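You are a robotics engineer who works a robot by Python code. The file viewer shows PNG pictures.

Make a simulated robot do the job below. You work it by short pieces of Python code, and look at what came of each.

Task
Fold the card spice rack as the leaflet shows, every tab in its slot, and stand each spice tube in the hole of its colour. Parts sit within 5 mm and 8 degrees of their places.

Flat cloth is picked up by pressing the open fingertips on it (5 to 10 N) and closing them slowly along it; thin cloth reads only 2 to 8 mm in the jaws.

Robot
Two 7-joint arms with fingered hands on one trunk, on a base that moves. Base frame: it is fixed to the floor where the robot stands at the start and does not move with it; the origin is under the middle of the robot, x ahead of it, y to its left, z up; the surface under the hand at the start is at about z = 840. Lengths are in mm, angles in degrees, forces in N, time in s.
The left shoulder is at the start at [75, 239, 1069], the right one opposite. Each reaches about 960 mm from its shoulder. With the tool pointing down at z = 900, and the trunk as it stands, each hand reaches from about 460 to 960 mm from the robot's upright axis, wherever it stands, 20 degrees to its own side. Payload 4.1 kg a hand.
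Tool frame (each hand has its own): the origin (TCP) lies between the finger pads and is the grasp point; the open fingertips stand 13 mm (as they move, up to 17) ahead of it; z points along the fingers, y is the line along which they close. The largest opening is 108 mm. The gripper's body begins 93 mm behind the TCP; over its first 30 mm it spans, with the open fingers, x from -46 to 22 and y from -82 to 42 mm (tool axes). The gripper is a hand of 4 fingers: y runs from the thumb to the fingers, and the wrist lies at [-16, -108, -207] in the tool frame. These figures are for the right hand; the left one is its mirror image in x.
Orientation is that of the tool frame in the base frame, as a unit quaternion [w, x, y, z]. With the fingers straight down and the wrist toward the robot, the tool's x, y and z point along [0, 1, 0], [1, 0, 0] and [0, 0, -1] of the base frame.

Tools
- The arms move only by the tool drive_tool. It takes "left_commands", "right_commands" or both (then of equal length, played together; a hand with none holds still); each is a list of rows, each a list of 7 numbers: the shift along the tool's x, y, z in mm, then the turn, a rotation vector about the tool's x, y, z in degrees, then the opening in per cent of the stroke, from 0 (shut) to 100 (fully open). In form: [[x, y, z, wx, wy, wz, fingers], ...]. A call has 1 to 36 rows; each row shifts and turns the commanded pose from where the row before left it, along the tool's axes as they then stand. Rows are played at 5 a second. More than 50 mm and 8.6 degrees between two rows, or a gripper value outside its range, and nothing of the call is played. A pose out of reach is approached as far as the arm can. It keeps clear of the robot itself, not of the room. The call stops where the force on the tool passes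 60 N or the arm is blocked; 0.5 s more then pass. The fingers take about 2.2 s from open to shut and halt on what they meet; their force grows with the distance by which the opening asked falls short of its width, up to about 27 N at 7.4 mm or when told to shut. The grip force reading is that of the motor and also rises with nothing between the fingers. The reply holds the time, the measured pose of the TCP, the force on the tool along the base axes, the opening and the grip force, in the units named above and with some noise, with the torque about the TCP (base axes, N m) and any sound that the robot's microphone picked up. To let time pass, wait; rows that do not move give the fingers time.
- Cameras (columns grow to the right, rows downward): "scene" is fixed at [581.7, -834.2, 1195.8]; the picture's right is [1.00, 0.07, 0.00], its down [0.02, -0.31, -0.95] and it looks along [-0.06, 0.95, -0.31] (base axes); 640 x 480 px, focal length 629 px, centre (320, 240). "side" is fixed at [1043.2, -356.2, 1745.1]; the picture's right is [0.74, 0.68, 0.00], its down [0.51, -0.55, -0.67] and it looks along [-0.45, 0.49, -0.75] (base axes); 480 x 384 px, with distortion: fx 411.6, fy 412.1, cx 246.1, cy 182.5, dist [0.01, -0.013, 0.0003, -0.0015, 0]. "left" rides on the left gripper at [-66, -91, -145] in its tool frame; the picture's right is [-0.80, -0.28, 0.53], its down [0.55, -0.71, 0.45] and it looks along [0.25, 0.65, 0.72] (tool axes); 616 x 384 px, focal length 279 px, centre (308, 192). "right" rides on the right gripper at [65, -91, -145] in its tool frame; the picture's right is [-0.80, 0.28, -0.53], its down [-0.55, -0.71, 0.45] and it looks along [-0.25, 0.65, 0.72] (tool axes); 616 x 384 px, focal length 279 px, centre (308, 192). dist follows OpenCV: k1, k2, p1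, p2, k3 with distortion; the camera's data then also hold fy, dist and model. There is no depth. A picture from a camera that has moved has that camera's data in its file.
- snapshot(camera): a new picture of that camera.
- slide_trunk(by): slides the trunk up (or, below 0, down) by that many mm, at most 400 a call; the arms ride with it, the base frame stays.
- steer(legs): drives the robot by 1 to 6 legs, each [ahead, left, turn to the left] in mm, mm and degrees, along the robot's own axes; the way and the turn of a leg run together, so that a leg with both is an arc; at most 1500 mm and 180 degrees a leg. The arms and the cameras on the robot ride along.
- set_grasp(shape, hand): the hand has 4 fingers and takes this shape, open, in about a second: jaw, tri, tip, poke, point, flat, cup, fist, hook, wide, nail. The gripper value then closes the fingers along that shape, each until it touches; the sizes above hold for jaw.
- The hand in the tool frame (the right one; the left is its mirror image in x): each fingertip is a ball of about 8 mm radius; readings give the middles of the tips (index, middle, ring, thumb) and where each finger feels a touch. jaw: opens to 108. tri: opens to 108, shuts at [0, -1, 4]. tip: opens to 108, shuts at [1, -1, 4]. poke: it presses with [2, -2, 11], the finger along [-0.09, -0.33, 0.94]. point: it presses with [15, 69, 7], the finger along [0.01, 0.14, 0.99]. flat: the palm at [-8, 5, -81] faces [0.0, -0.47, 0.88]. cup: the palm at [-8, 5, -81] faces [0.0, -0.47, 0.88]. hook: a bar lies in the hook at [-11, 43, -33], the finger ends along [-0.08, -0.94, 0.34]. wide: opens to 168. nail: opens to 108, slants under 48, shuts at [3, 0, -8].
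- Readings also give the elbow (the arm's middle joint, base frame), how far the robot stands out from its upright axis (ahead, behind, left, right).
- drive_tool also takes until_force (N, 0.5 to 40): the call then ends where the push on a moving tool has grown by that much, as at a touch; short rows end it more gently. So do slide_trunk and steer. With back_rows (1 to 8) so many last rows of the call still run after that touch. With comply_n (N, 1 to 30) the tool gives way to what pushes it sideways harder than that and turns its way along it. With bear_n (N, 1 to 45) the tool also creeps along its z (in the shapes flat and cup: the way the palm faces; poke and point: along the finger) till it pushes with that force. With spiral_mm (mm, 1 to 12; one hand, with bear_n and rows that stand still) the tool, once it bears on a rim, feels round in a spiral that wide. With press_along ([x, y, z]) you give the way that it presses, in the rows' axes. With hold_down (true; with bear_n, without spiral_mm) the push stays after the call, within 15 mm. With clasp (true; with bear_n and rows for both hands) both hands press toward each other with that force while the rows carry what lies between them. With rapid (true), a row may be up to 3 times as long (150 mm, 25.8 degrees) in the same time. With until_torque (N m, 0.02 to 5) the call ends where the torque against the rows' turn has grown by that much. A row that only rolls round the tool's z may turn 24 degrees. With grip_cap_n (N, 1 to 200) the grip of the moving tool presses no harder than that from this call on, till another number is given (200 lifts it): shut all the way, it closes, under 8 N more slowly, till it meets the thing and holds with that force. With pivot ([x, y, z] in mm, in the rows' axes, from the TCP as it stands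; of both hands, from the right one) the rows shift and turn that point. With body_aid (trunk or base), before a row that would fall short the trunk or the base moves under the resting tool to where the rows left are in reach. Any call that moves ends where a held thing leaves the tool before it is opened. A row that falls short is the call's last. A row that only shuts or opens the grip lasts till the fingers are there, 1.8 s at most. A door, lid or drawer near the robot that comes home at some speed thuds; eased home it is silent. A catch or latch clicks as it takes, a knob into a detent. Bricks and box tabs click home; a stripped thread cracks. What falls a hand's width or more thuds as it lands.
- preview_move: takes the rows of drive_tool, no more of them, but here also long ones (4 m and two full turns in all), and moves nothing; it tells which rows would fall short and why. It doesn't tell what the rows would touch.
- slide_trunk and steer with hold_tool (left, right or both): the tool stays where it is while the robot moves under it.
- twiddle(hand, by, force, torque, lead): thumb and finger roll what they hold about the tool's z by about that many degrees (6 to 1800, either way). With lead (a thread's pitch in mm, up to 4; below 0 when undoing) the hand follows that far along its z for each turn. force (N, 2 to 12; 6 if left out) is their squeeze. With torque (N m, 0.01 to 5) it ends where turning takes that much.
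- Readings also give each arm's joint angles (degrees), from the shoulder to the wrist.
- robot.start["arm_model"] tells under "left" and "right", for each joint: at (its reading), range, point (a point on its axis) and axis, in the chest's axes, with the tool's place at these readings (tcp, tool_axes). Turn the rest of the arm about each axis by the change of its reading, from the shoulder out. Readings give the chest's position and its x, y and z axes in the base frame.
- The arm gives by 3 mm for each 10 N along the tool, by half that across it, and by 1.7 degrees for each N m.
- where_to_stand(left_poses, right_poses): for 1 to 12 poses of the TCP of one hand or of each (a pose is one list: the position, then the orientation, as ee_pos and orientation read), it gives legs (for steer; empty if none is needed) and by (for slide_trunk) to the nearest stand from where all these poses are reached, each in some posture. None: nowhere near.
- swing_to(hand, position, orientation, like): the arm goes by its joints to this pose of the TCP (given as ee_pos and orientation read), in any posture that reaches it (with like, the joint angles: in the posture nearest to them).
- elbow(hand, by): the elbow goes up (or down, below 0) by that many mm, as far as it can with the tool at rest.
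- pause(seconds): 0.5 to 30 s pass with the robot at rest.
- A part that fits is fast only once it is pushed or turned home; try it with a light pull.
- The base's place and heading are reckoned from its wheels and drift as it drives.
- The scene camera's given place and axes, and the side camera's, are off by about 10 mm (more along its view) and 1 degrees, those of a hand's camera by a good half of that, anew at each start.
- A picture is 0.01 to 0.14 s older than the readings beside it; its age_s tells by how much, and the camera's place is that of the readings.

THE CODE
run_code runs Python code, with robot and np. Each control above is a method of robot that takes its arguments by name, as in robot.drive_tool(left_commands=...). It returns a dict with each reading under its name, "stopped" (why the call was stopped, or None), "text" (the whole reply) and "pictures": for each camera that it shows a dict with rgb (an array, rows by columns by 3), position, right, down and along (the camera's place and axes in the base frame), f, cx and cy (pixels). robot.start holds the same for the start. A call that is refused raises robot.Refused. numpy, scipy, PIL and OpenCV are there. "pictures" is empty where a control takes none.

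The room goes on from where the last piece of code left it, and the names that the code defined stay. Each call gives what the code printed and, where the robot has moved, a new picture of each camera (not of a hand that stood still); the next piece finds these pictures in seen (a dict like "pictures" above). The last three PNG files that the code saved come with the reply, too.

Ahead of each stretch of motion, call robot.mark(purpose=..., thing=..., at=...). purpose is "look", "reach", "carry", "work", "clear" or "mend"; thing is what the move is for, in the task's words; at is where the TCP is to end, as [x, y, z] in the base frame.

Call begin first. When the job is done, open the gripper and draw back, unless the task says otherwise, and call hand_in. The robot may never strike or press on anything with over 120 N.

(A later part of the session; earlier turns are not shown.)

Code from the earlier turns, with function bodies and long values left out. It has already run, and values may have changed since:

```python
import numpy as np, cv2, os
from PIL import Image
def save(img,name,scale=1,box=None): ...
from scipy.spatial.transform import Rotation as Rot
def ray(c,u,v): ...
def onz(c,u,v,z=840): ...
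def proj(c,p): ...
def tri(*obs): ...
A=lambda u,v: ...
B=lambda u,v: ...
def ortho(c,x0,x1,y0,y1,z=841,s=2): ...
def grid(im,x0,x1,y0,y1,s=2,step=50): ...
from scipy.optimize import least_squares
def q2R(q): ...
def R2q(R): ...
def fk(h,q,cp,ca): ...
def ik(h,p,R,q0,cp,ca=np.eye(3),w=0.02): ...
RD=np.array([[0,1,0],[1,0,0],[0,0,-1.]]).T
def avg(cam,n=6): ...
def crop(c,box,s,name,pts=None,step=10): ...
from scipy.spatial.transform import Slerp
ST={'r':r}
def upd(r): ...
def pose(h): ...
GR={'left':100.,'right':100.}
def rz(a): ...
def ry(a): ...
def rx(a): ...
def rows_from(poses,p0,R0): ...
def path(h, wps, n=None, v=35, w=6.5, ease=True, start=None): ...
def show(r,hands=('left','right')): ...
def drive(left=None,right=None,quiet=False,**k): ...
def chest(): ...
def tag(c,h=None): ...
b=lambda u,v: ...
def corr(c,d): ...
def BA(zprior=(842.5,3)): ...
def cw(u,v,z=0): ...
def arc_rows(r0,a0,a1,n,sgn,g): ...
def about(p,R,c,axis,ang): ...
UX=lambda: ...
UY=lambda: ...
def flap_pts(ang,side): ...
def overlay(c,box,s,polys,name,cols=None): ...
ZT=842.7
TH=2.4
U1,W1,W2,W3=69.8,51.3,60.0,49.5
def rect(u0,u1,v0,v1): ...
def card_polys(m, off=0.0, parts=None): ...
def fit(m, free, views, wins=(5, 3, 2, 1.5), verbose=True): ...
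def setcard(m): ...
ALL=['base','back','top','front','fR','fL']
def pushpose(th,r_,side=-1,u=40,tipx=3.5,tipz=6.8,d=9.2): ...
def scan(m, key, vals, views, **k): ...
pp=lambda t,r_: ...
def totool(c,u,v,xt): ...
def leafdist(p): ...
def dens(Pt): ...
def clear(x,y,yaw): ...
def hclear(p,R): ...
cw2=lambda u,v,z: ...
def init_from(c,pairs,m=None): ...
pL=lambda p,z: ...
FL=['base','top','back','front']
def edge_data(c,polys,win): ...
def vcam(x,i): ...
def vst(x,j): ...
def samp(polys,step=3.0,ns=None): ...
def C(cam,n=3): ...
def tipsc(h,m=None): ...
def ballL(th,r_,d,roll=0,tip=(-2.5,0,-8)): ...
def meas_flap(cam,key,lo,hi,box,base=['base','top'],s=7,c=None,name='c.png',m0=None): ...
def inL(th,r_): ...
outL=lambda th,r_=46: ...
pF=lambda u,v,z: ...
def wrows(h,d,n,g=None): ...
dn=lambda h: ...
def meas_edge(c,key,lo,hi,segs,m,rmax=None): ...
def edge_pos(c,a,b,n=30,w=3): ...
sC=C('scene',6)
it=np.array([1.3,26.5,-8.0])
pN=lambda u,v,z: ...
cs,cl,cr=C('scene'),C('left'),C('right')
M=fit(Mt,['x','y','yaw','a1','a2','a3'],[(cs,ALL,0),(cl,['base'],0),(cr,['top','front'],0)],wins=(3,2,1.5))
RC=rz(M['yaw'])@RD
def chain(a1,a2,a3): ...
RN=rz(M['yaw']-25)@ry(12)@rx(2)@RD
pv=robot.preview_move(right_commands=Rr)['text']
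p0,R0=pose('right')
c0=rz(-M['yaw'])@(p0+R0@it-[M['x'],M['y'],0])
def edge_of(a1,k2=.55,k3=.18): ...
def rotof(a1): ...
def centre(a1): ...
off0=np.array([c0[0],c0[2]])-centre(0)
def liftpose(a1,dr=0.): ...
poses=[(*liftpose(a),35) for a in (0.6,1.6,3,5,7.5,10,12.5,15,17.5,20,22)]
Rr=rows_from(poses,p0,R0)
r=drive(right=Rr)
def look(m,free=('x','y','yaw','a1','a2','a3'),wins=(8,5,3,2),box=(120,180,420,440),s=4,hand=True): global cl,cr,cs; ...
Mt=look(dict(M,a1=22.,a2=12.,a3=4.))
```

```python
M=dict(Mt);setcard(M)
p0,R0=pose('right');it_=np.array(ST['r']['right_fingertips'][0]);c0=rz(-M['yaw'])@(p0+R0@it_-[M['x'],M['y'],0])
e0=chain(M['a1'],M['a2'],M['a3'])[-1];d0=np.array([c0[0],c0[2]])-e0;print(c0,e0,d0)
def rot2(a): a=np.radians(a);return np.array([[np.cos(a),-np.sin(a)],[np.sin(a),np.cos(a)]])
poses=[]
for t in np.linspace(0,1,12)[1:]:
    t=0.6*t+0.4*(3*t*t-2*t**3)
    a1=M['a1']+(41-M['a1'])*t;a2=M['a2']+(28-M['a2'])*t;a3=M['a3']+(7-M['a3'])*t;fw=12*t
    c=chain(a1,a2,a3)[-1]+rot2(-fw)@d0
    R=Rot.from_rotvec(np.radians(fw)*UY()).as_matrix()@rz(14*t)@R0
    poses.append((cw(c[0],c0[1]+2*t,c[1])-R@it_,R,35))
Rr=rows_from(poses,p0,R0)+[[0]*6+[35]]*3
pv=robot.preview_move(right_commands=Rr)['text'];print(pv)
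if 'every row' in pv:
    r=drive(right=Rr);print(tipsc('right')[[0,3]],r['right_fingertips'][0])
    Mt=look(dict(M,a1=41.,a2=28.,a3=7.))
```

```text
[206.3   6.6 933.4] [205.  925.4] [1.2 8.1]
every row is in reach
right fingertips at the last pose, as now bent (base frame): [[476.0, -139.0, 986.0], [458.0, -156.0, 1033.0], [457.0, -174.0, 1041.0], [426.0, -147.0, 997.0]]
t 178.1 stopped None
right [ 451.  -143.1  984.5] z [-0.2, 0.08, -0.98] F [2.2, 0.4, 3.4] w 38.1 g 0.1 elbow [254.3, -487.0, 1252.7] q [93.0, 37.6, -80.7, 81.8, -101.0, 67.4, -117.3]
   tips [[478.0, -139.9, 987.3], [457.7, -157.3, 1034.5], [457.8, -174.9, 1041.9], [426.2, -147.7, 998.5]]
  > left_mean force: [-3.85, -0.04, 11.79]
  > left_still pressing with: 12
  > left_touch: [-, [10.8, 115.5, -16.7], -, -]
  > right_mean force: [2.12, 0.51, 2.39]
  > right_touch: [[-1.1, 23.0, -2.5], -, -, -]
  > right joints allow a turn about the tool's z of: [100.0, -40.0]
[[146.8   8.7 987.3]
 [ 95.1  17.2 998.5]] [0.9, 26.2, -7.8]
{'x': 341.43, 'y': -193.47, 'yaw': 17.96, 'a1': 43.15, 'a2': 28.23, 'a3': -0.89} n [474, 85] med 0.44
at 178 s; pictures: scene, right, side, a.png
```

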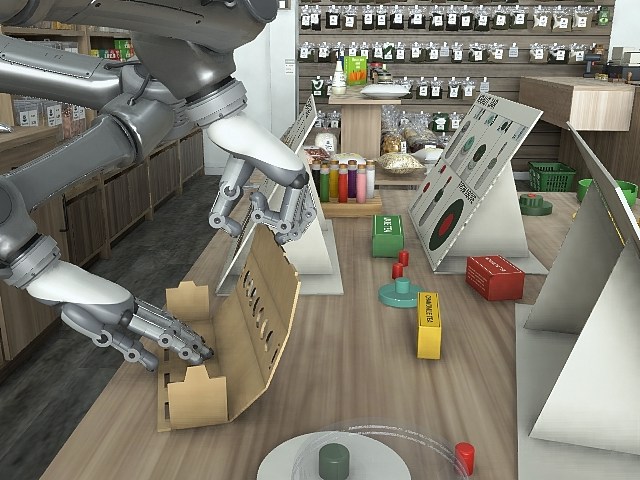

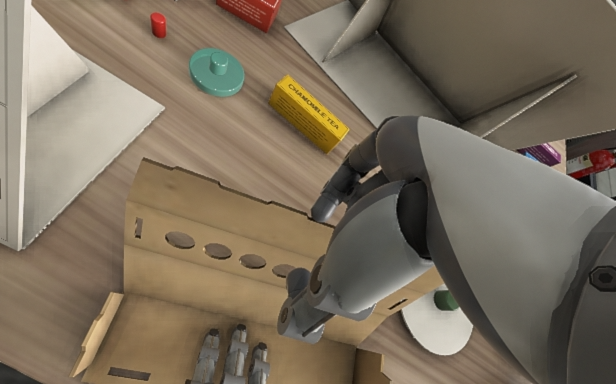

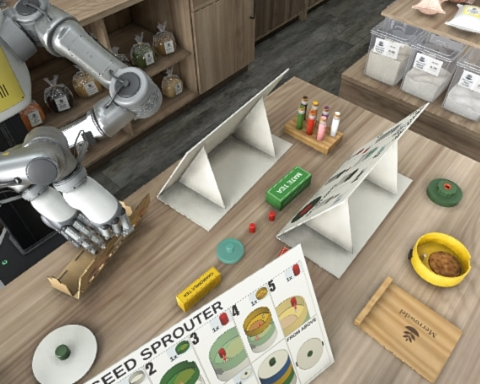

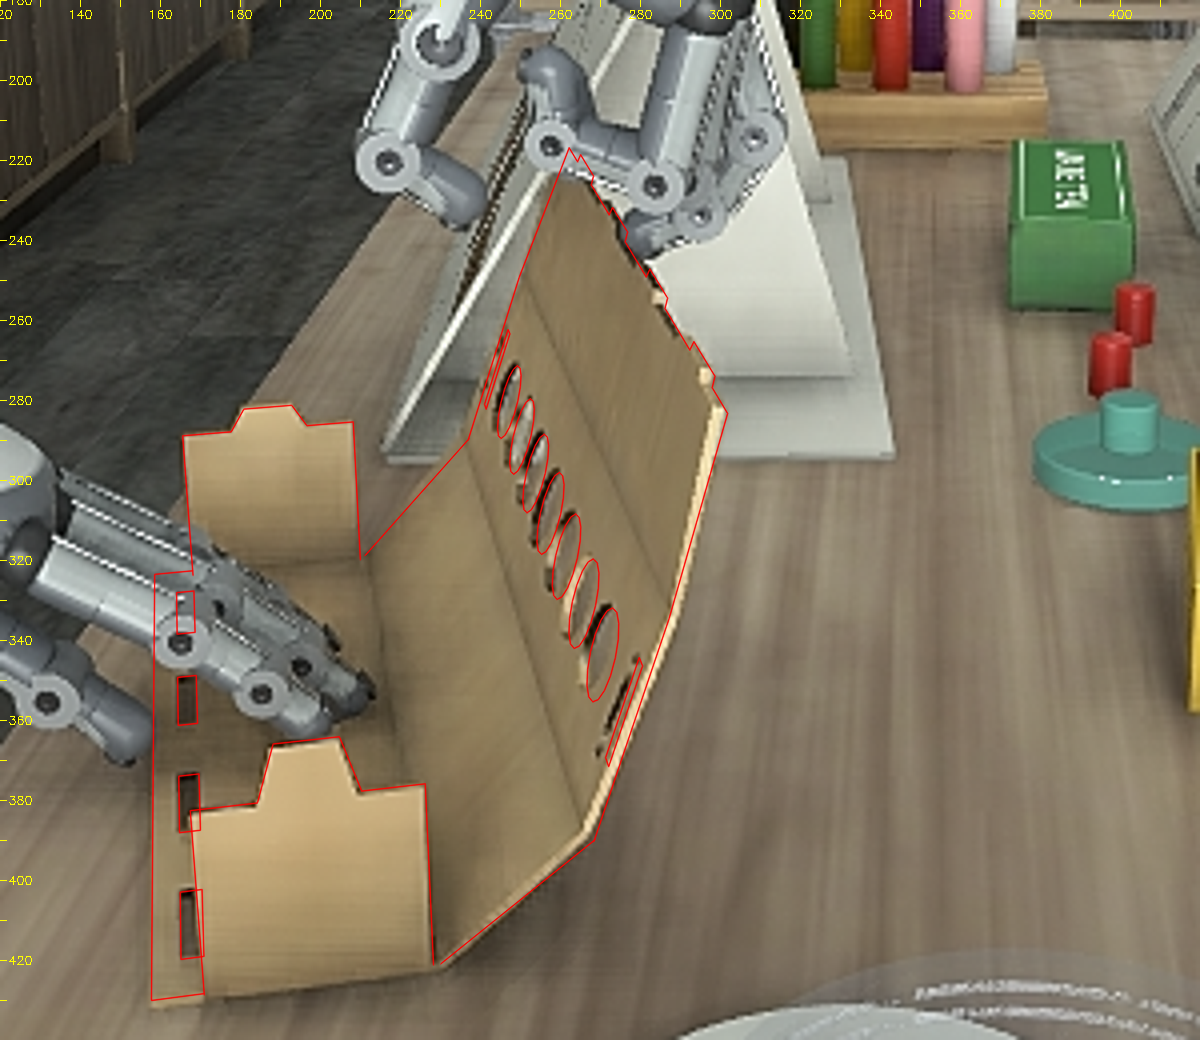

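```python
M=fit(dict(Mt,a1=45.5,a2=25,a3=3),['x','y','yaw','a1','a2','a3'],[(cs,['base','fR','fL','top'],0),(cr,['base','back','top','front'],0)],wins=(3,2,1.5));setcard(M)
overlay(cr,(60,130,420,384),3,card_polys(M,0,ALL),'b.png',[(255,0,0)])
p0,R0=pose('right');nt=np.array([1,24,1.5]);tc=lambda p:rz(-M['yaw'])@(p-[M['x'],M['y'],0]);n0=tc(p0+R0@nt)
def facept(a1,a2,a3,depth,out=1.2):
    s=np.radians(a1+a2+a3);return chain(a1,a2,a3)[-1]-depth*np.array([np.cos(s),np.sin(s)])+out*np.array([np.sin(s),-np.cos(s)])
d0=np.array([n0[0],n0[2]])-facept(M['a1'],M['a2'],M['a3'],3.5);print(n0,d0)
RS=rz(M['yaw'])@ry(14)@RD
sl=Slerp([0,1],Rot.from_matrix([R0,RS]))
poses=[]
for t in np.linspace(0,1,11)[1:]:
    t=0.6*t+0.4*(3*t*t-2*t**3)
    a1=M['a1']+(76-M['a1'])*t;a2=M['a2']+(41-M['a2'])*t;a3=M['a3']+(6-M['a3'])*t
    c=facept(a1,a2,a3,3.5+5*t*t)+rot2(a1-M['a1'])@d0;R=sl(t).as_matrix()
    poses.append((cw(c[0],n0[1]+2*t,c[1])-R@nt,R,35))
Rr=rows_from(poses,p0,R0)+[[0]*6+[35]]*3
pv=robot.preview_move(right_commands=Rr)['text'];print(pv)
if 'every row' in pv and np.linalg.norm(d0)<6:
    r=drive(right=Rr);print(tipsc('right')[[0,3]],r['right_fingertips'][0])
    Mt=look(dict(M,a1=76.,a2=41.,a3=6.),box=(100,160,340,440))
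```

```text
{'x': 340.89, 'y': -192.49, 'yaw': 17.86, 'a1': 47.47, 'a2': 19.9, 'a3': 5.69} n [372, 262] med 0.27
[143.    9.8 978.6] [0.9 0.2]
every row is in reach
right fingertips at the last pose, as now bent (base frame): [[375.0, -168.0, 988.0], [359.0, -184.0, 1037.0], [363.0, -201.0, 1047.0], [326.0, -186.0, 1002.0]]
t 181.6 stopped None
right [ 348.4 -177.7  985.1] z [-0.23, -0.07, -0.97] F [0.7, -0.2, 0.2] w 38.8 g 0.1 elbow [240.4, -528.8, 1272.9] q [94.1, 44.9, -81.2, 101.5, -100.0, 71.2, -118.4]
   tips [[374.1, -168.5, 986.3], [359.2, -184.6, 1035.9], [363.3, -200.9, 1045.1], [325.5, -186.0, 1000.6]]
  > left_mean force: [-3.51, -0.08, 11.38]
  > left_still pressing with: 12
  > left_touch: [-, [11.0, 115.6, -15.7], -, -]
  > right_mean force: [0.79, 0.03, 0.51]
  > right_touch: [[-1.9, 24.2, -0.5], -, -, -]
  > right joints allow a turn about the tool's z of: [330.0, -30.0]
[[  39.    12.7  986.3]
 [ -12.7   10.9 1000.6]] [0.9, 26.2, -7.8]
{'x': 341.52, 'y': -193.43, 'yaw': 18.07, 'a1': 95.0, 'a2': 6.2, 'a3': 24.02} n [462, 85] med 0.49
at 182 s; pictures: scene, right, side, b.png, a.png
```

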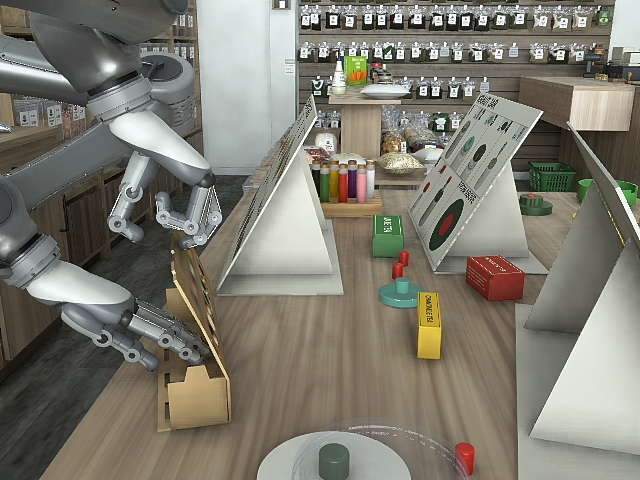

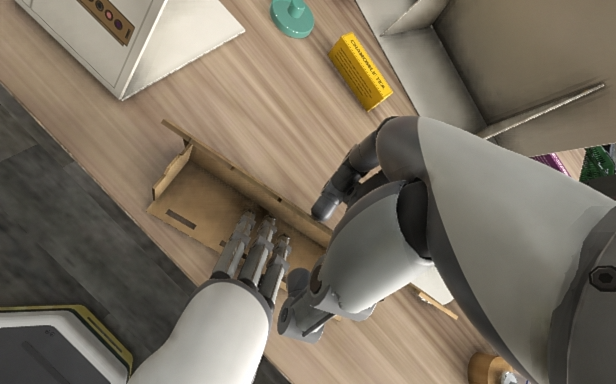

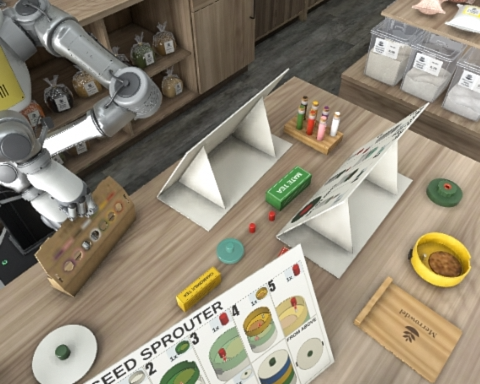

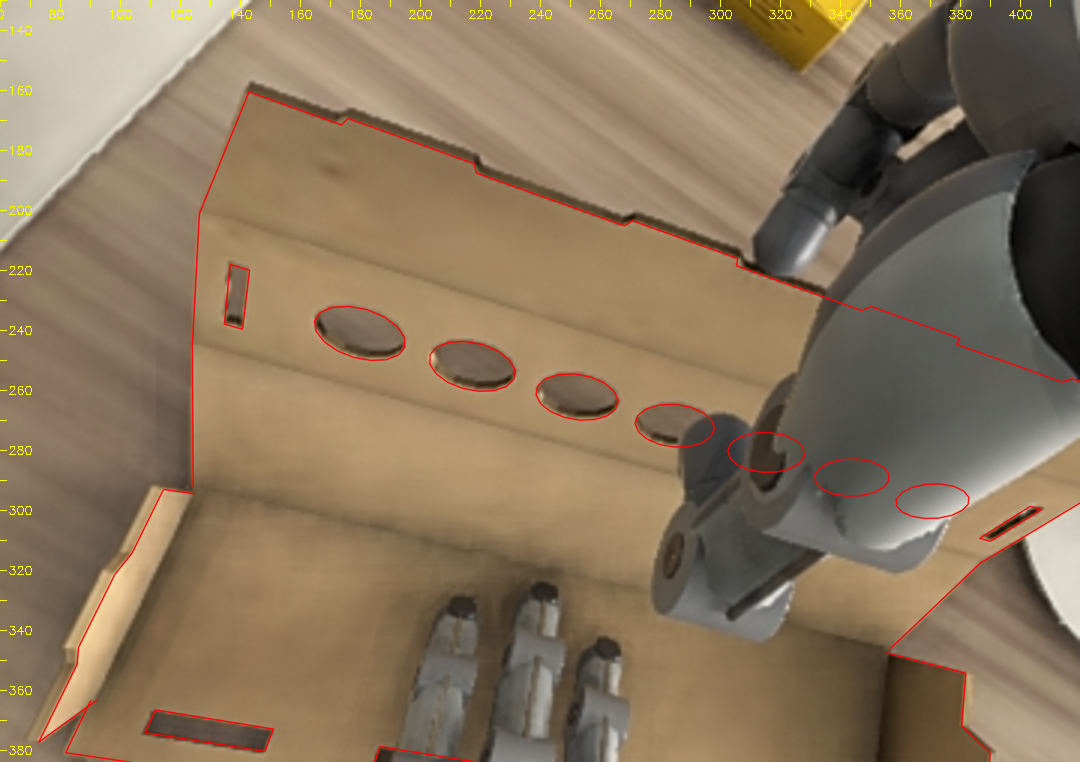

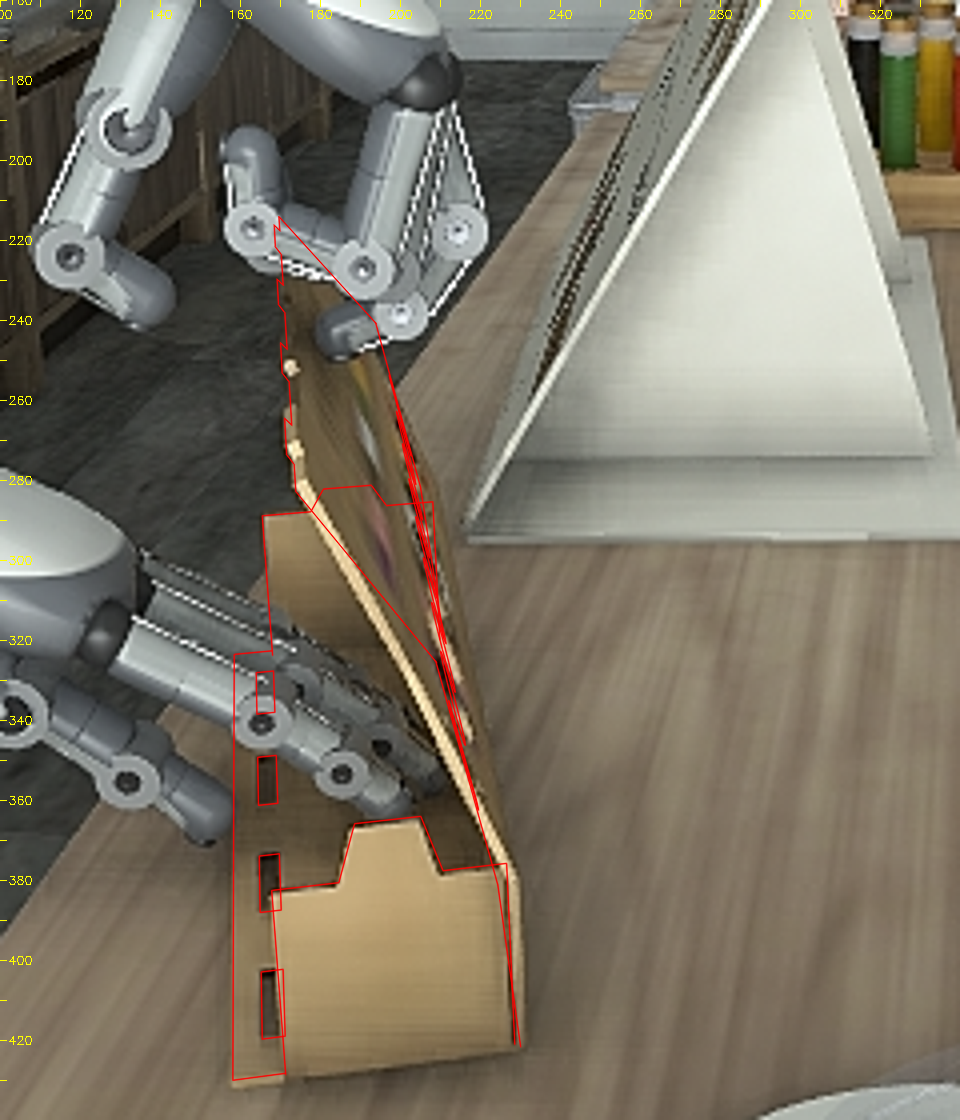

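```python
sd=C('side',3)
def fit2(m,free,views,**k): return fit(m,free,views,**k)
Mt=fit(dict(M,a1=90.,a2=20.,a3=3.),['x','y','yaw','a1','a2','a3'],[(cs,['base','fR'],0),(cs,['back','top','front'],TH),(cr,['base','front'],0),(sd,['top','front','back'],TH)],wins=(4,3,2,1.5))
overlay(cs,(130,200,280,440),5,card_polys(Mt,TH,['back','top','front'])+card_polys(Mt,0,['base']),'a.png',[(255,0,0)])
overlay(sd,(20,160,170,310),7,card_polys(Mt,TH,['back','top','front']),'b.png',[(255,0,0)])
M=dict(Mt);setcard(M)
Mf=meas_flap('right','fL',84,97,(130,100,230,230),base=['base'],s=8,c=cr)
print(tipsc('left'))
```

```text
{'x': 341.59, 'y': -192.28, 'yaw': 17.72, 'a1': 95.14, 'a2': 11.46, 'a3': 5.96} n [158, 196, 138, 248] med 0.47
{'x': 342.5, 'y': -192.51, 'yaw': 17.91} n [75] med 0.18
fL 90.75 0.3
[[ 43.   -9.9 852.9]
 [ 55.3  14.1 847. ]
 [ 45.6  38.2 851.7]
 [ -7.2  -8.5 855. ]]
at 182 s; pictures: a.png, b.png, c.png
```

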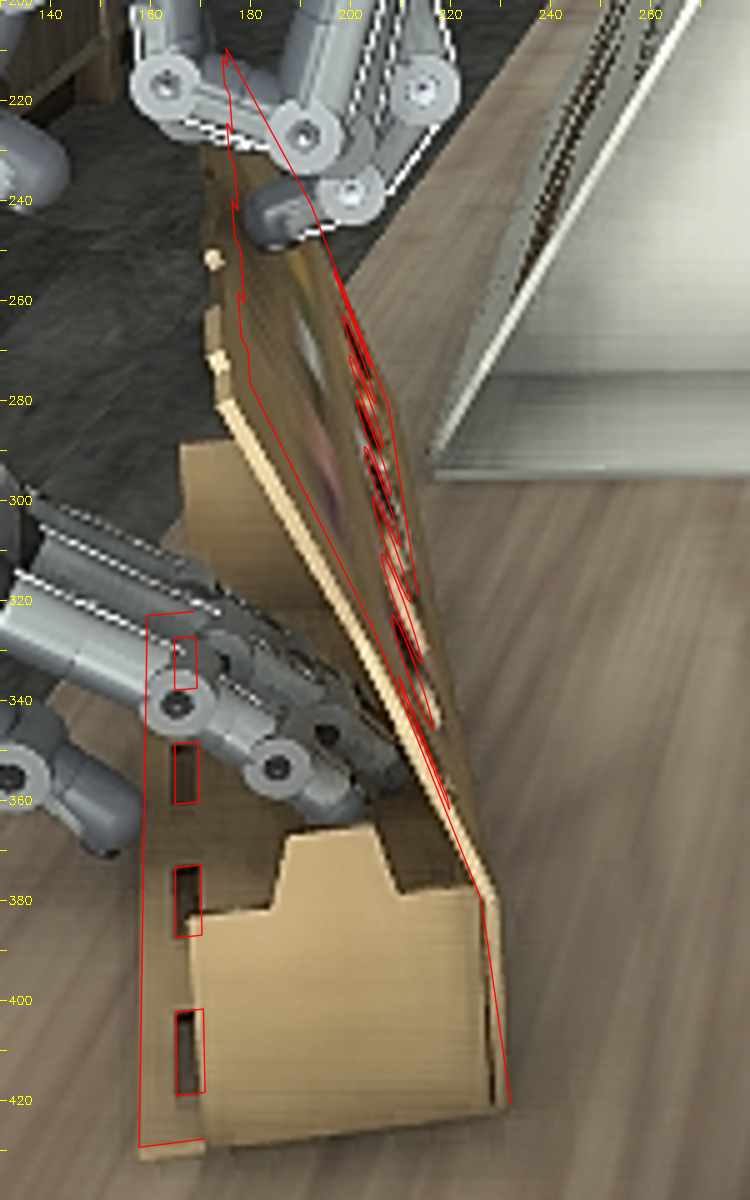

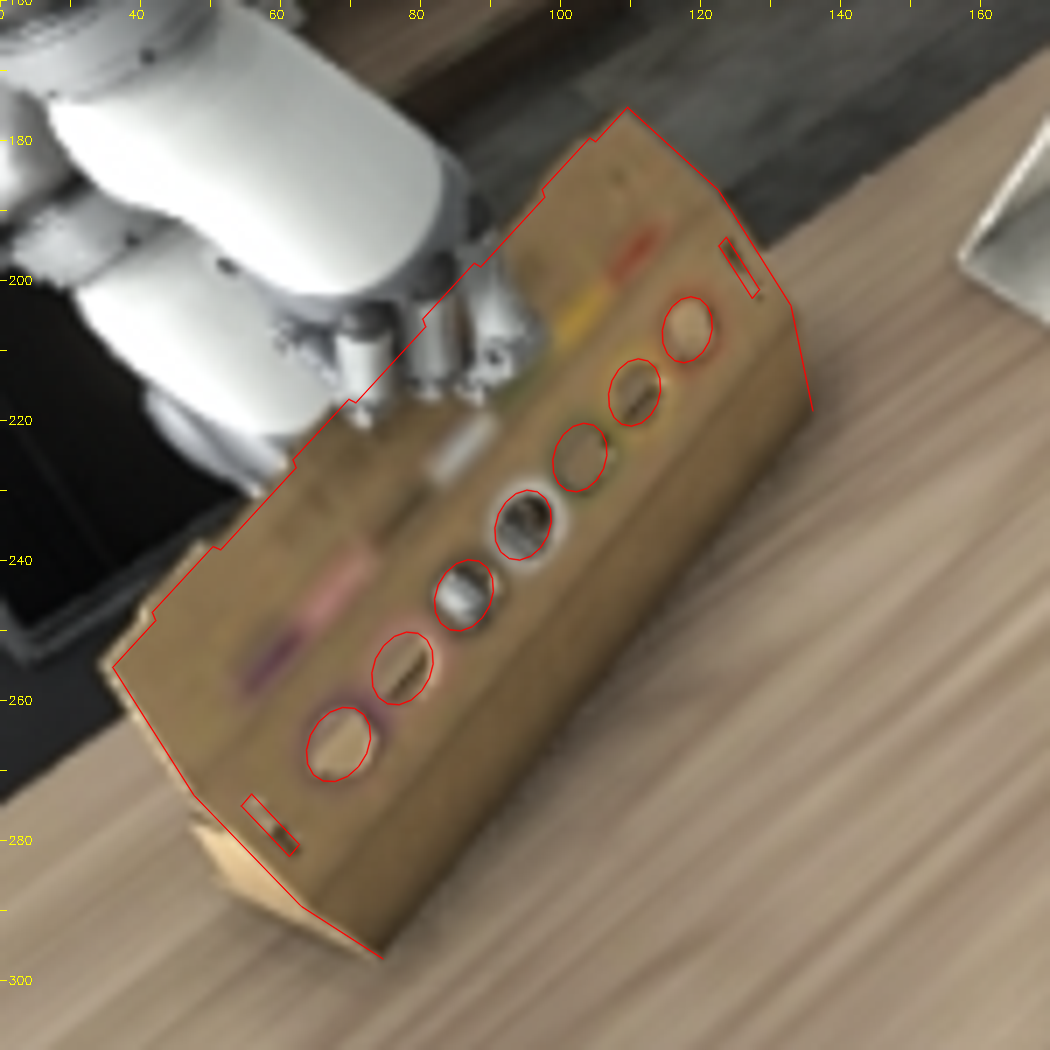

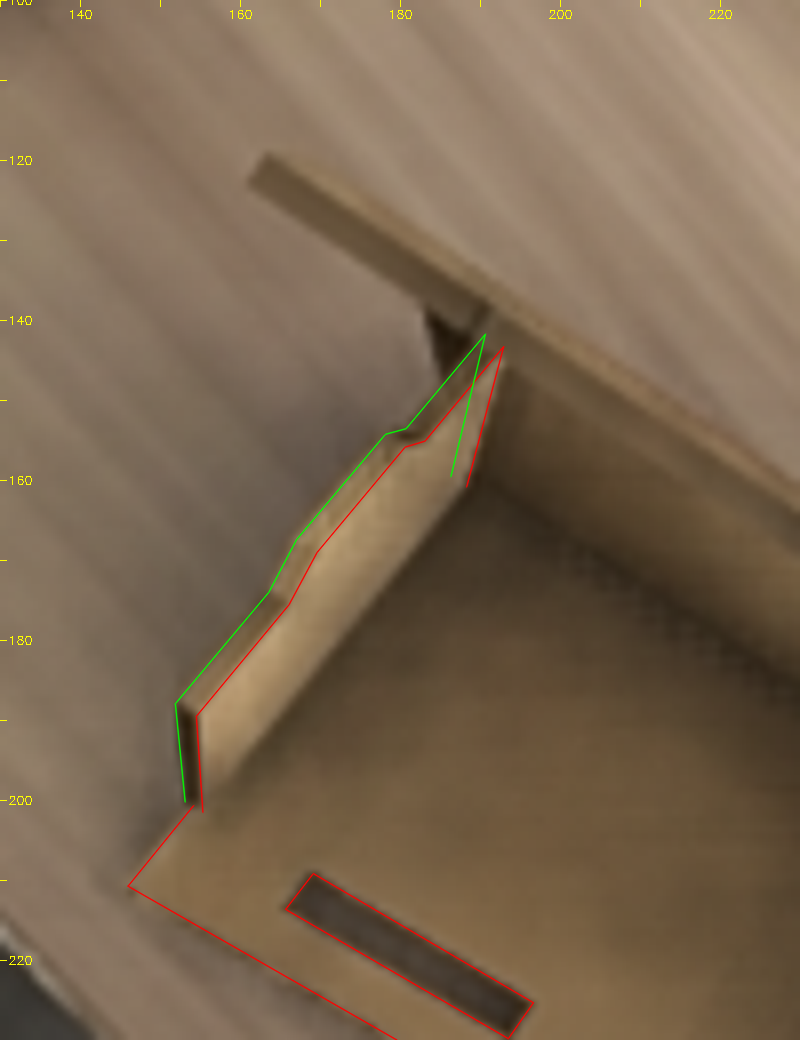

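```python
cs=C('scene',6)
for nm,c,m in(('before',sC,dict(M,x=344.6,y=-192.9,yaw=17.68,fR=90.)),('now',cs,dict(M,fR=90.))):
    pl=card_polys(m,TH,['fR'])[0];b0=cw(0,0,0)
    R_=rz(m['yaw']);o_=np.array([m['x'],m['y'],0])
    bot=[edge_pos(c,o_+R_@[a,-125.9,840.3],o_+R_@[b,-125.9,840.3]) for a,b in((14,66),)]
    print(nm,[round(edge_pos(c,pl[i],pl[i+1]),2) for i in(0,1,3,5,6)],np.round(bot,2).tolist())
def ptfit(m,free,obs):
    def f(x):
        mm=dict(m,**dict(zip(free,x)));ch=chain(mm['a1'],mm['a2'],mm['a3']);R_=rz(mm['yaw']);o_=np.array([mm['x'],mm['y'],0])
        return np.concatenate([proj(c,o_+R_@[ch[k][0],v,ch[k][1]])[0]-uv for c,k,v,uv in obs])
    s=least_squares(f,[m[k] for k in free]);print(s.x,s.fun);return dict(m,**dict(zip(free,s.x)))
M=ptfit(dict(M,a1=91.5,a2=20,a3=3),['a1','a2','a3'],[(cs,1,-134.7,(228.5,379)),(cs,3,-124.7,(174.8,280.5)),(cs,2,-134.7,(203.5,328.5))])
def onv(c,u,v,vv):
    o,d=ray(c,u,v);o=tc(o);d=rz(-M['yaw'])@d;return o+d*(vv-o[1])/d[1]
print('left hand back',[onv(cs,*uv,vv).round().tolist() for uv,vv in(((135,300),14),((133,313),-10),((100,281),14),((60,268),14),((170,318),14))])
print('nail',tc(pose('right')[0]+pose('right')[1]@nt),chain(M['a1'],M['a2'],M['a3']))
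cl=C('left',3);crop(cl,(200,0,460,200),5,'a.png');
```

```text
before [np.float64(0.26), np.float64(-0.14), np.float64(-0.02), np.float64(0.01), np.float64(0.23)] [-0.84]
now [np.float64(-0.06), np.float64(0.29), np.float64(0.37), np.float64(0.28), np.float64(-0.53)] [-0.4]
[90.9 19.8  6.1] [ 0.5  0.8 -0.1 -0.1 -0.4 -0.9]
left hand back [[-20.0, 14.0, 922.0], [-22.0, -10.0, 917.0], [-55.0, 14.0, 948.0], [-94.0, 14.0, 966.0], [16.0, 14.0, 897.0]]
nail [ 33.8  12.9 977.8] [[ 69.8 841.5]
 [ 69.  892.8]
 [ 47.7 948.9]
 [ 25.4 993.1]]
at 182 s; pictures: a.png
```

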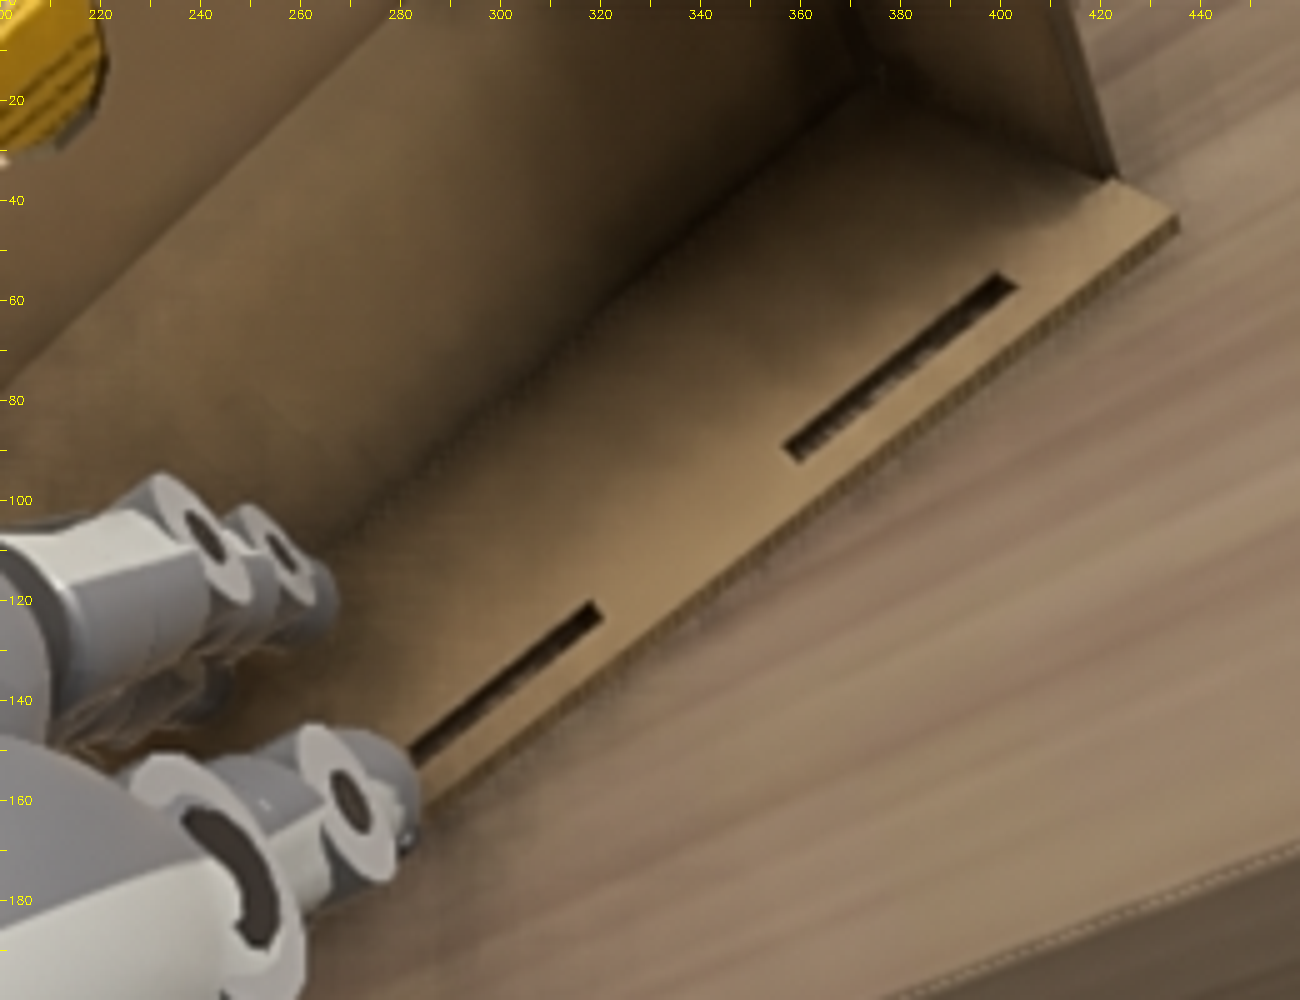

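```python
import inspect
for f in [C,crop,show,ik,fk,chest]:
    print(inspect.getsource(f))
print(ST['r']['text'])
cs,cd,cl,cr=C('scene',2),C('side',2),C('left',2),C('right',2)
crop(cs,(60,120,460,440),3,'a.png');crop(cd,(0,60,300,384),3,'b.png');
Image.fromarray(np.vstack([cl['rgb'],cr['rgb']]).astype(np.uint8)).resize((1232,1536)).save('c.png')
```

```text
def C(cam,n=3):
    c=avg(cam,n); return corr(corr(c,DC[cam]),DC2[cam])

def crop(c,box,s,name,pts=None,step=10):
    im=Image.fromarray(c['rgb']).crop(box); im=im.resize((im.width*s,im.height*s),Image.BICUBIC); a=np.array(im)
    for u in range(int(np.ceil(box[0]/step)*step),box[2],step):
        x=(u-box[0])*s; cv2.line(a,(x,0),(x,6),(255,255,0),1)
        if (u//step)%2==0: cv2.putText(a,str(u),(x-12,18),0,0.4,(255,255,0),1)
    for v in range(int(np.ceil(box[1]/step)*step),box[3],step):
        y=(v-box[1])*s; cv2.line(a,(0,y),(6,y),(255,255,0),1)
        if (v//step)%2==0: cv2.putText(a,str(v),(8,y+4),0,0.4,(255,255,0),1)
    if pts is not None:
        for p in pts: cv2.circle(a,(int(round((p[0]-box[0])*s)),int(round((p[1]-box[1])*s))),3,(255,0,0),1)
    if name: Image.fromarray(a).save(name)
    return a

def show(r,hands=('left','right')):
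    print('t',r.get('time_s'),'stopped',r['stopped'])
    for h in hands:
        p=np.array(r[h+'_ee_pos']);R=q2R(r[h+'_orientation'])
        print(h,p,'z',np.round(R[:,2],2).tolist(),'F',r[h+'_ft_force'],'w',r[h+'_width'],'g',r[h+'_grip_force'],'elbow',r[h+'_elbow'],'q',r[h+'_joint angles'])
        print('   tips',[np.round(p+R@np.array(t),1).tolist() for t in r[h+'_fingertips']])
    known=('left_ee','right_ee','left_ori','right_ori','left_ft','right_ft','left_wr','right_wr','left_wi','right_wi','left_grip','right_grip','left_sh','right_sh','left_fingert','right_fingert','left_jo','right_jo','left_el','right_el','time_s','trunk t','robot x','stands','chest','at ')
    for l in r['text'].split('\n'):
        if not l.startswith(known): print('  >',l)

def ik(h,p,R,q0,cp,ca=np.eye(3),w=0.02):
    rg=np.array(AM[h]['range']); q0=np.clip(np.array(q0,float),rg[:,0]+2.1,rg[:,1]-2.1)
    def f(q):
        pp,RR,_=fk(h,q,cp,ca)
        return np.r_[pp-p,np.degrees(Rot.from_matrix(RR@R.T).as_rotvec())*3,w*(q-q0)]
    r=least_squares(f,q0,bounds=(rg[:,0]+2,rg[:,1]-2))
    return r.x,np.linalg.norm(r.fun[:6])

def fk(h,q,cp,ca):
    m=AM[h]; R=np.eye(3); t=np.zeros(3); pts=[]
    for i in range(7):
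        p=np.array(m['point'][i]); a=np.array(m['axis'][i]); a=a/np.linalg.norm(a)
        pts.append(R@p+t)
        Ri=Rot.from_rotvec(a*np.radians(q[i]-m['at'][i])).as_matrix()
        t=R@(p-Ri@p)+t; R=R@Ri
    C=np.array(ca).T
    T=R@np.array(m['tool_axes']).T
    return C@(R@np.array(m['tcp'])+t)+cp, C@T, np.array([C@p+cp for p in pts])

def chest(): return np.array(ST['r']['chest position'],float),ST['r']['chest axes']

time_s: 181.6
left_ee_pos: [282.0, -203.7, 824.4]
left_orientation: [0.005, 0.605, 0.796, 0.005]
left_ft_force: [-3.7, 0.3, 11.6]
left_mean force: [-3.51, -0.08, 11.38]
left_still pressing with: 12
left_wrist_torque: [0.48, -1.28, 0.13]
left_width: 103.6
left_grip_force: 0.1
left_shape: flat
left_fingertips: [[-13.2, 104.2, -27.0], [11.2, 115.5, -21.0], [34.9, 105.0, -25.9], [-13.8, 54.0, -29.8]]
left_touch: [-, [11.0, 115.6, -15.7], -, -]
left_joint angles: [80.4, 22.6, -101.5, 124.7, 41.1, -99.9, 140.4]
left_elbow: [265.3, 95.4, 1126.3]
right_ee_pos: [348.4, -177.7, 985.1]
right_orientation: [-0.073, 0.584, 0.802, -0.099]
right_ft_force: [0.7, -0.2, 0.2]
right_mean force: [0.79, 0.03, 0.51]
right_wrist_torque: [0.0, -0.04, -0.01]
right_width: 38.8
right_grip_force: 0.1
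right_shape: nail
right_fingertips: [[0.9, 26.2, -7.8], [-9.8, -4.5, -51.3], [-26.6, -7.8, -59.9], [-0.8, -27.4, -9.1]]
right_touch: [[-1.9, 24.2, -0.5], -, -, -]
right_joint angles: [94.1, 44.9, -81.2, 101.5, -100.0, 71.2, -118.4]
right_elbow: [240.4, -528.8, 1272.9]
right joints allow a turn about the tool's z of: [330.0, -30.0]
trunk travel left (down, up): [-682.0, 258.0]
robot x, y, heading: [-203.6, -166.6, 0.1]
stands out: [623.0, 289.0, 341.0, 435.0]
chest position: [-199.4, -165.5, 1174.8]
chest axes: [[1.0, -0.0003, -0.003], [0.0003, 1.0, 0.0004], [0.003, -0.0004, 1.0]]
at 182 s; pictures: a.png, b.png, c.png
```

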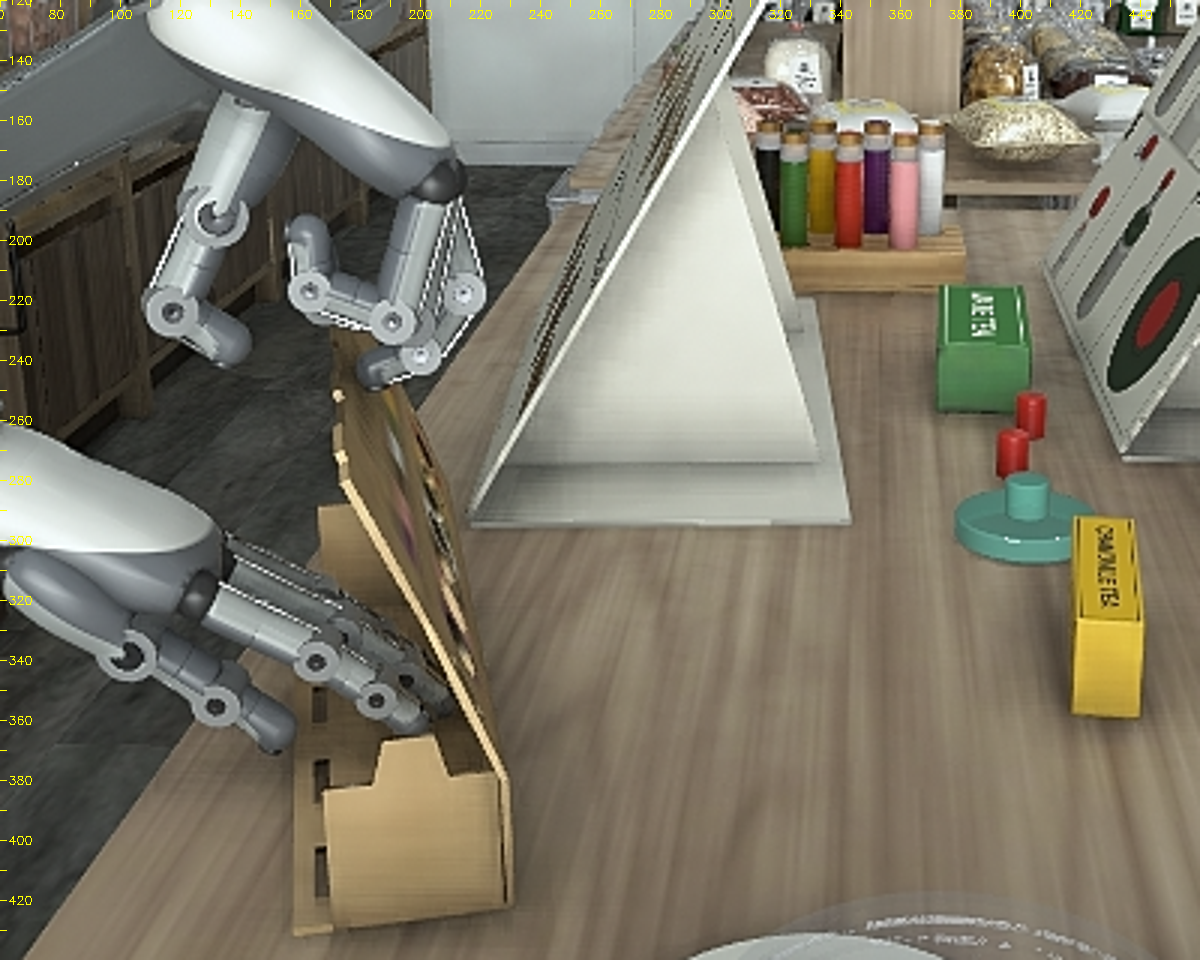

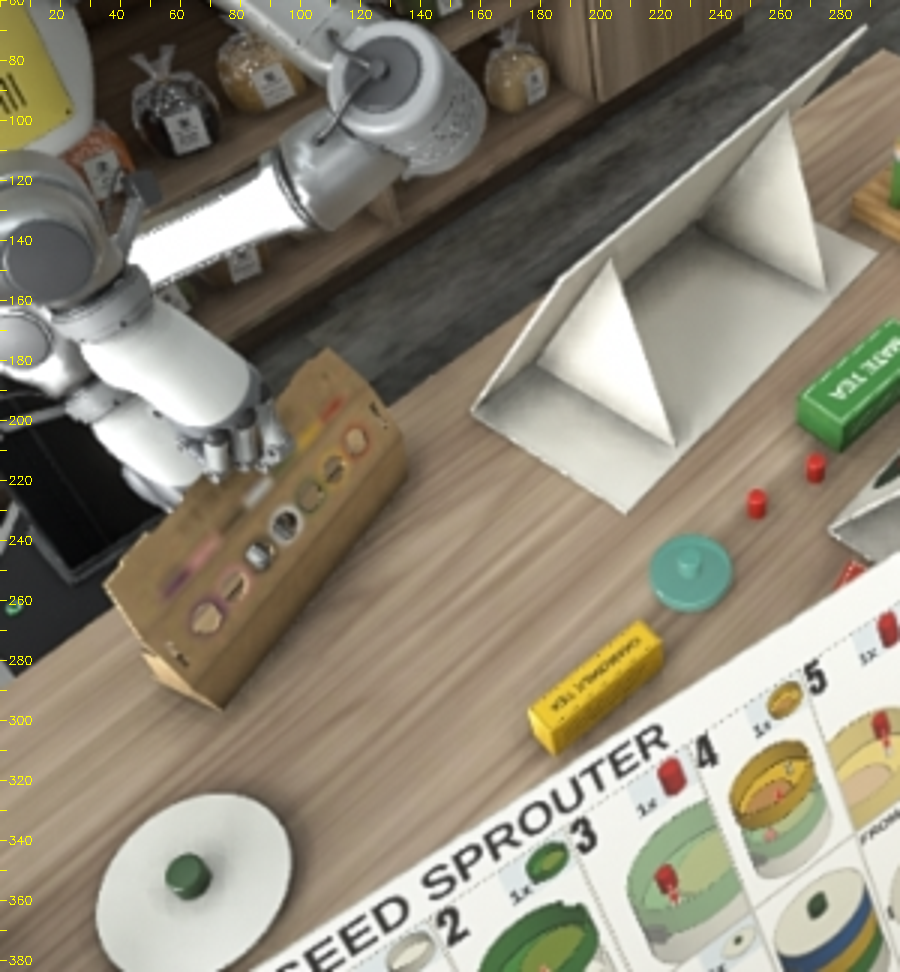

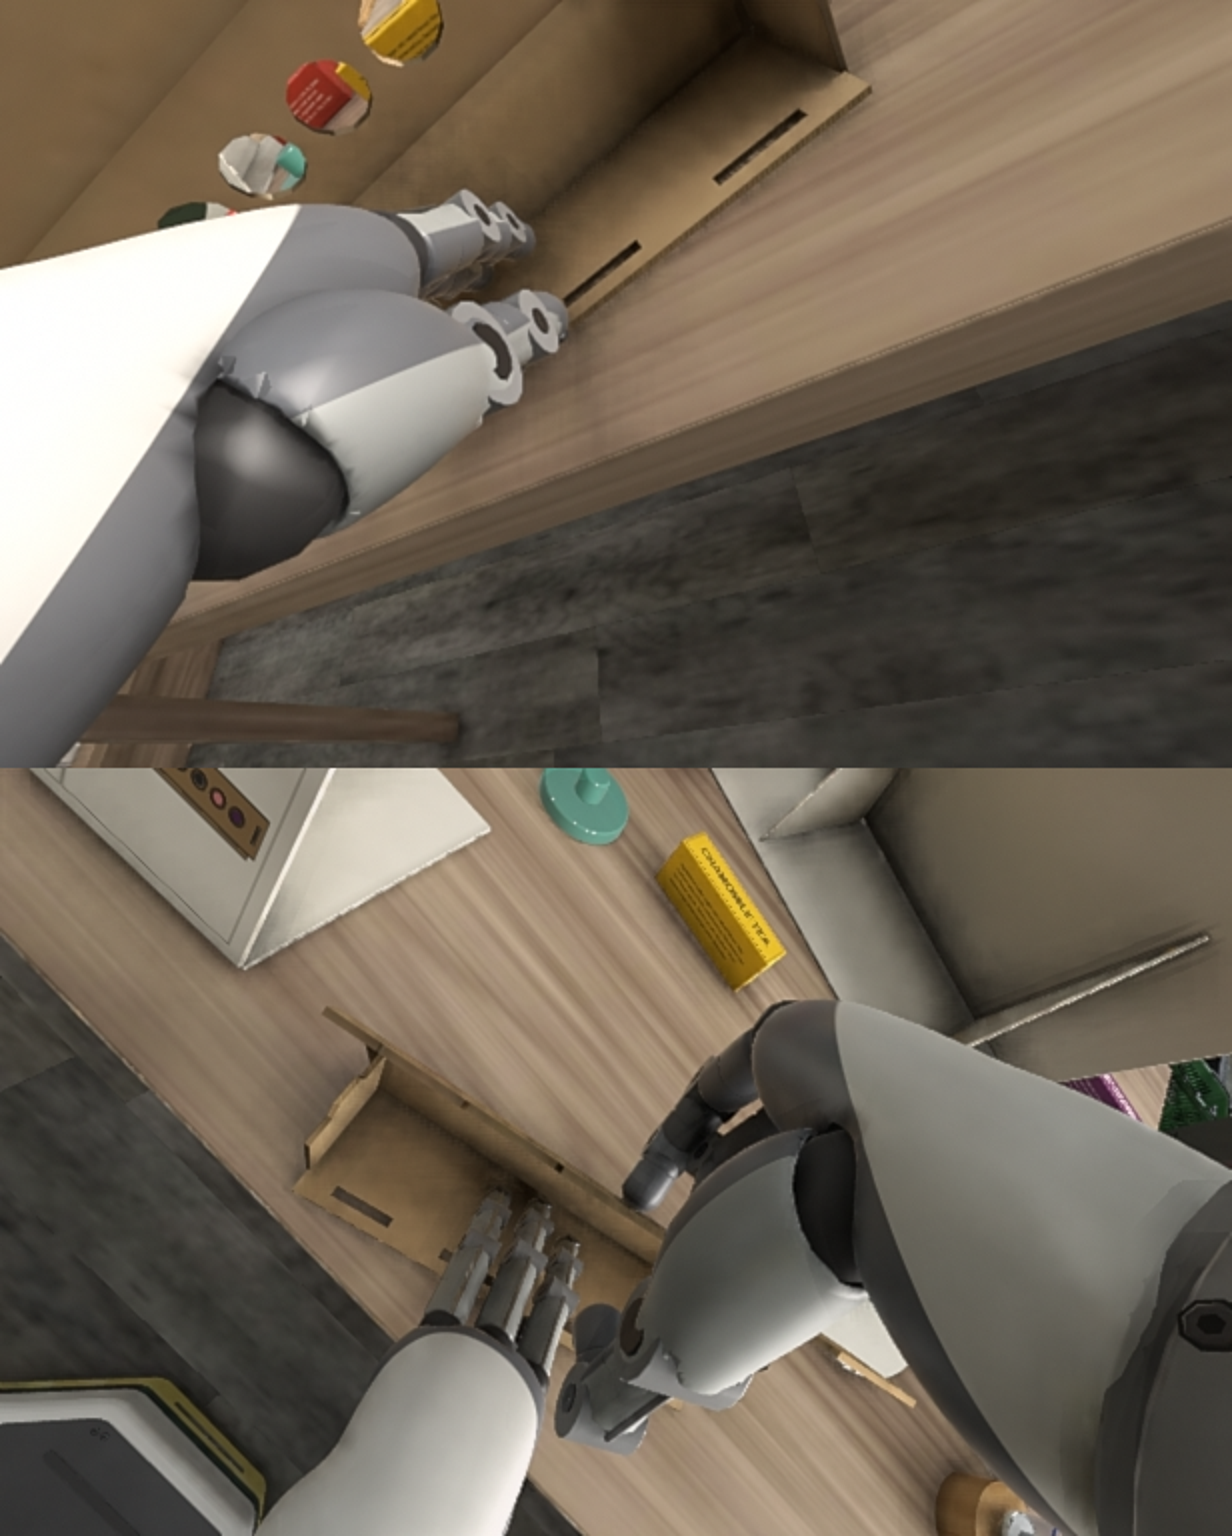

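```python
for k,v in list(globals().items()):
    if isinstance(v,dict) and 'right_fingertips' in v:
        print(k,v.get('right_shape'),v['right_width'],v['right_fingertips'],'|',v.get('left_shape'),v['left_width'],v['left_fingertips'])
print(tipsc('right'),tipsc('left'))
print(W1,W2,W3,U1,TH,ZT)
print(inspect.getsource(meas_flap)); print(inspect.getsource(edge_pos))
```

```text
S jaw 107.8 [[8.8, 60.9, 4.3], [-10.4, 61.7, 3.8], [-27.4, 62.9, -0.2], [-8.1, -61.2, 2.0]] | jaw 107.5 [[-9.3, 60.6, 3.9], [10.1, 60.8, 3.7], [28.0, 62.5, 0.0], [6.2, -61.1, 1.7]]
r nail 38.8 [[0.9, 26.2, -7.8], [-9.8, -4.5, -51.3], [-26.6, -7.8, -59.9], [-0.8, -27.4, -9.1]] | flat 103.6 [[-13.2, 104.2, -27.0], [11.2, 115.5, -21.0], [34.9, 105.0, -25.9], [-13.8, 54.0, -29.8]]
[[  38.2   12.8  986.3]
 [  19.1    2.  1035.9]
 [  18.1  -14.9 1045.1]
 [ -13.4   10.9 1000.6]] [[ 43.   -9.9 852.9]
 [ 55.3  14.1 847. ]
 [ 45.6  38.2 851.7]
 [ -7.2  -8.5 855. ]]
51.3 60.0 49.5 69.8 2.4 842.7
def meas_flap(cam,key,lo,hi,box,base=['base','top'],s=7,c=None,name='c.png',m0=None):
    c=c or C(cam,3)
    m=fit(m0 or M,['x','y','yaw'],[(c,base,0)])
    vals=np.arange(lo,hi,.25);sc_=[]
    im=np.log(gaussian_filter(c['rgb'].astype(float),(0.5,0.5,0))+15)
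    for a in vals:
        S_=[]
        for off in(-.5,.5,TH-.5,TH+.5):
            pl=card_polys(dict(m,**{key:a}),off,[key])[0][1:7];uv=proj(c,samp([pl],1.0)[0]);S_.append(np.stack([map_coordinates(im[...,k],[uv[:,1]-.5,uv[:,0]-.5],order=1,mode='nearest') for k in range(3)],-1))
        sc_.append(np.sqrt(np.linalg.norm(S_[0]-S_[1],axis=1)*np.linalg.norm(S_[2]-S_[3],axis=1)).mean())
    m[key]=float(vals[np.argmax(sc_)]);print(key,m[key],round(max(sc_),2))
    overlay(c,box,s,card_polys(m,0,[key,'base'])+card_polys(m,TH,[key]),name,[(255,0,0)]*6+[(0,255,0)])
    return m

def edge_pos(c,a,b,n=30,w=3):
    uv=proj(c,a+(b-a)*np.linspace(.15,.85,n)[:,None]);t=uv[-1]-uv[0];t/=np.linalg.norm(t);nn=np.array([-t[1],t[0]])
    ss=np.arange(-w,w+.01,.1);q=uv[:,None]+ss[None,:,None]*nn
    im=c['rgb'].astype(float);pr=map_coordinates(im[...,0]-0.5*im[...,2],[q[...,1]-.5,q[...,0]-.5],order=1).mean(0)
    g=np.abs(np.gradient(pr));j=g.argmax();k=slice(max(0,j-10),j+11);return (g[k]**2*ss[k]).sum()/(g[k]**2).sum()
at 182 s; pictures: none, as the robot has not moved
```

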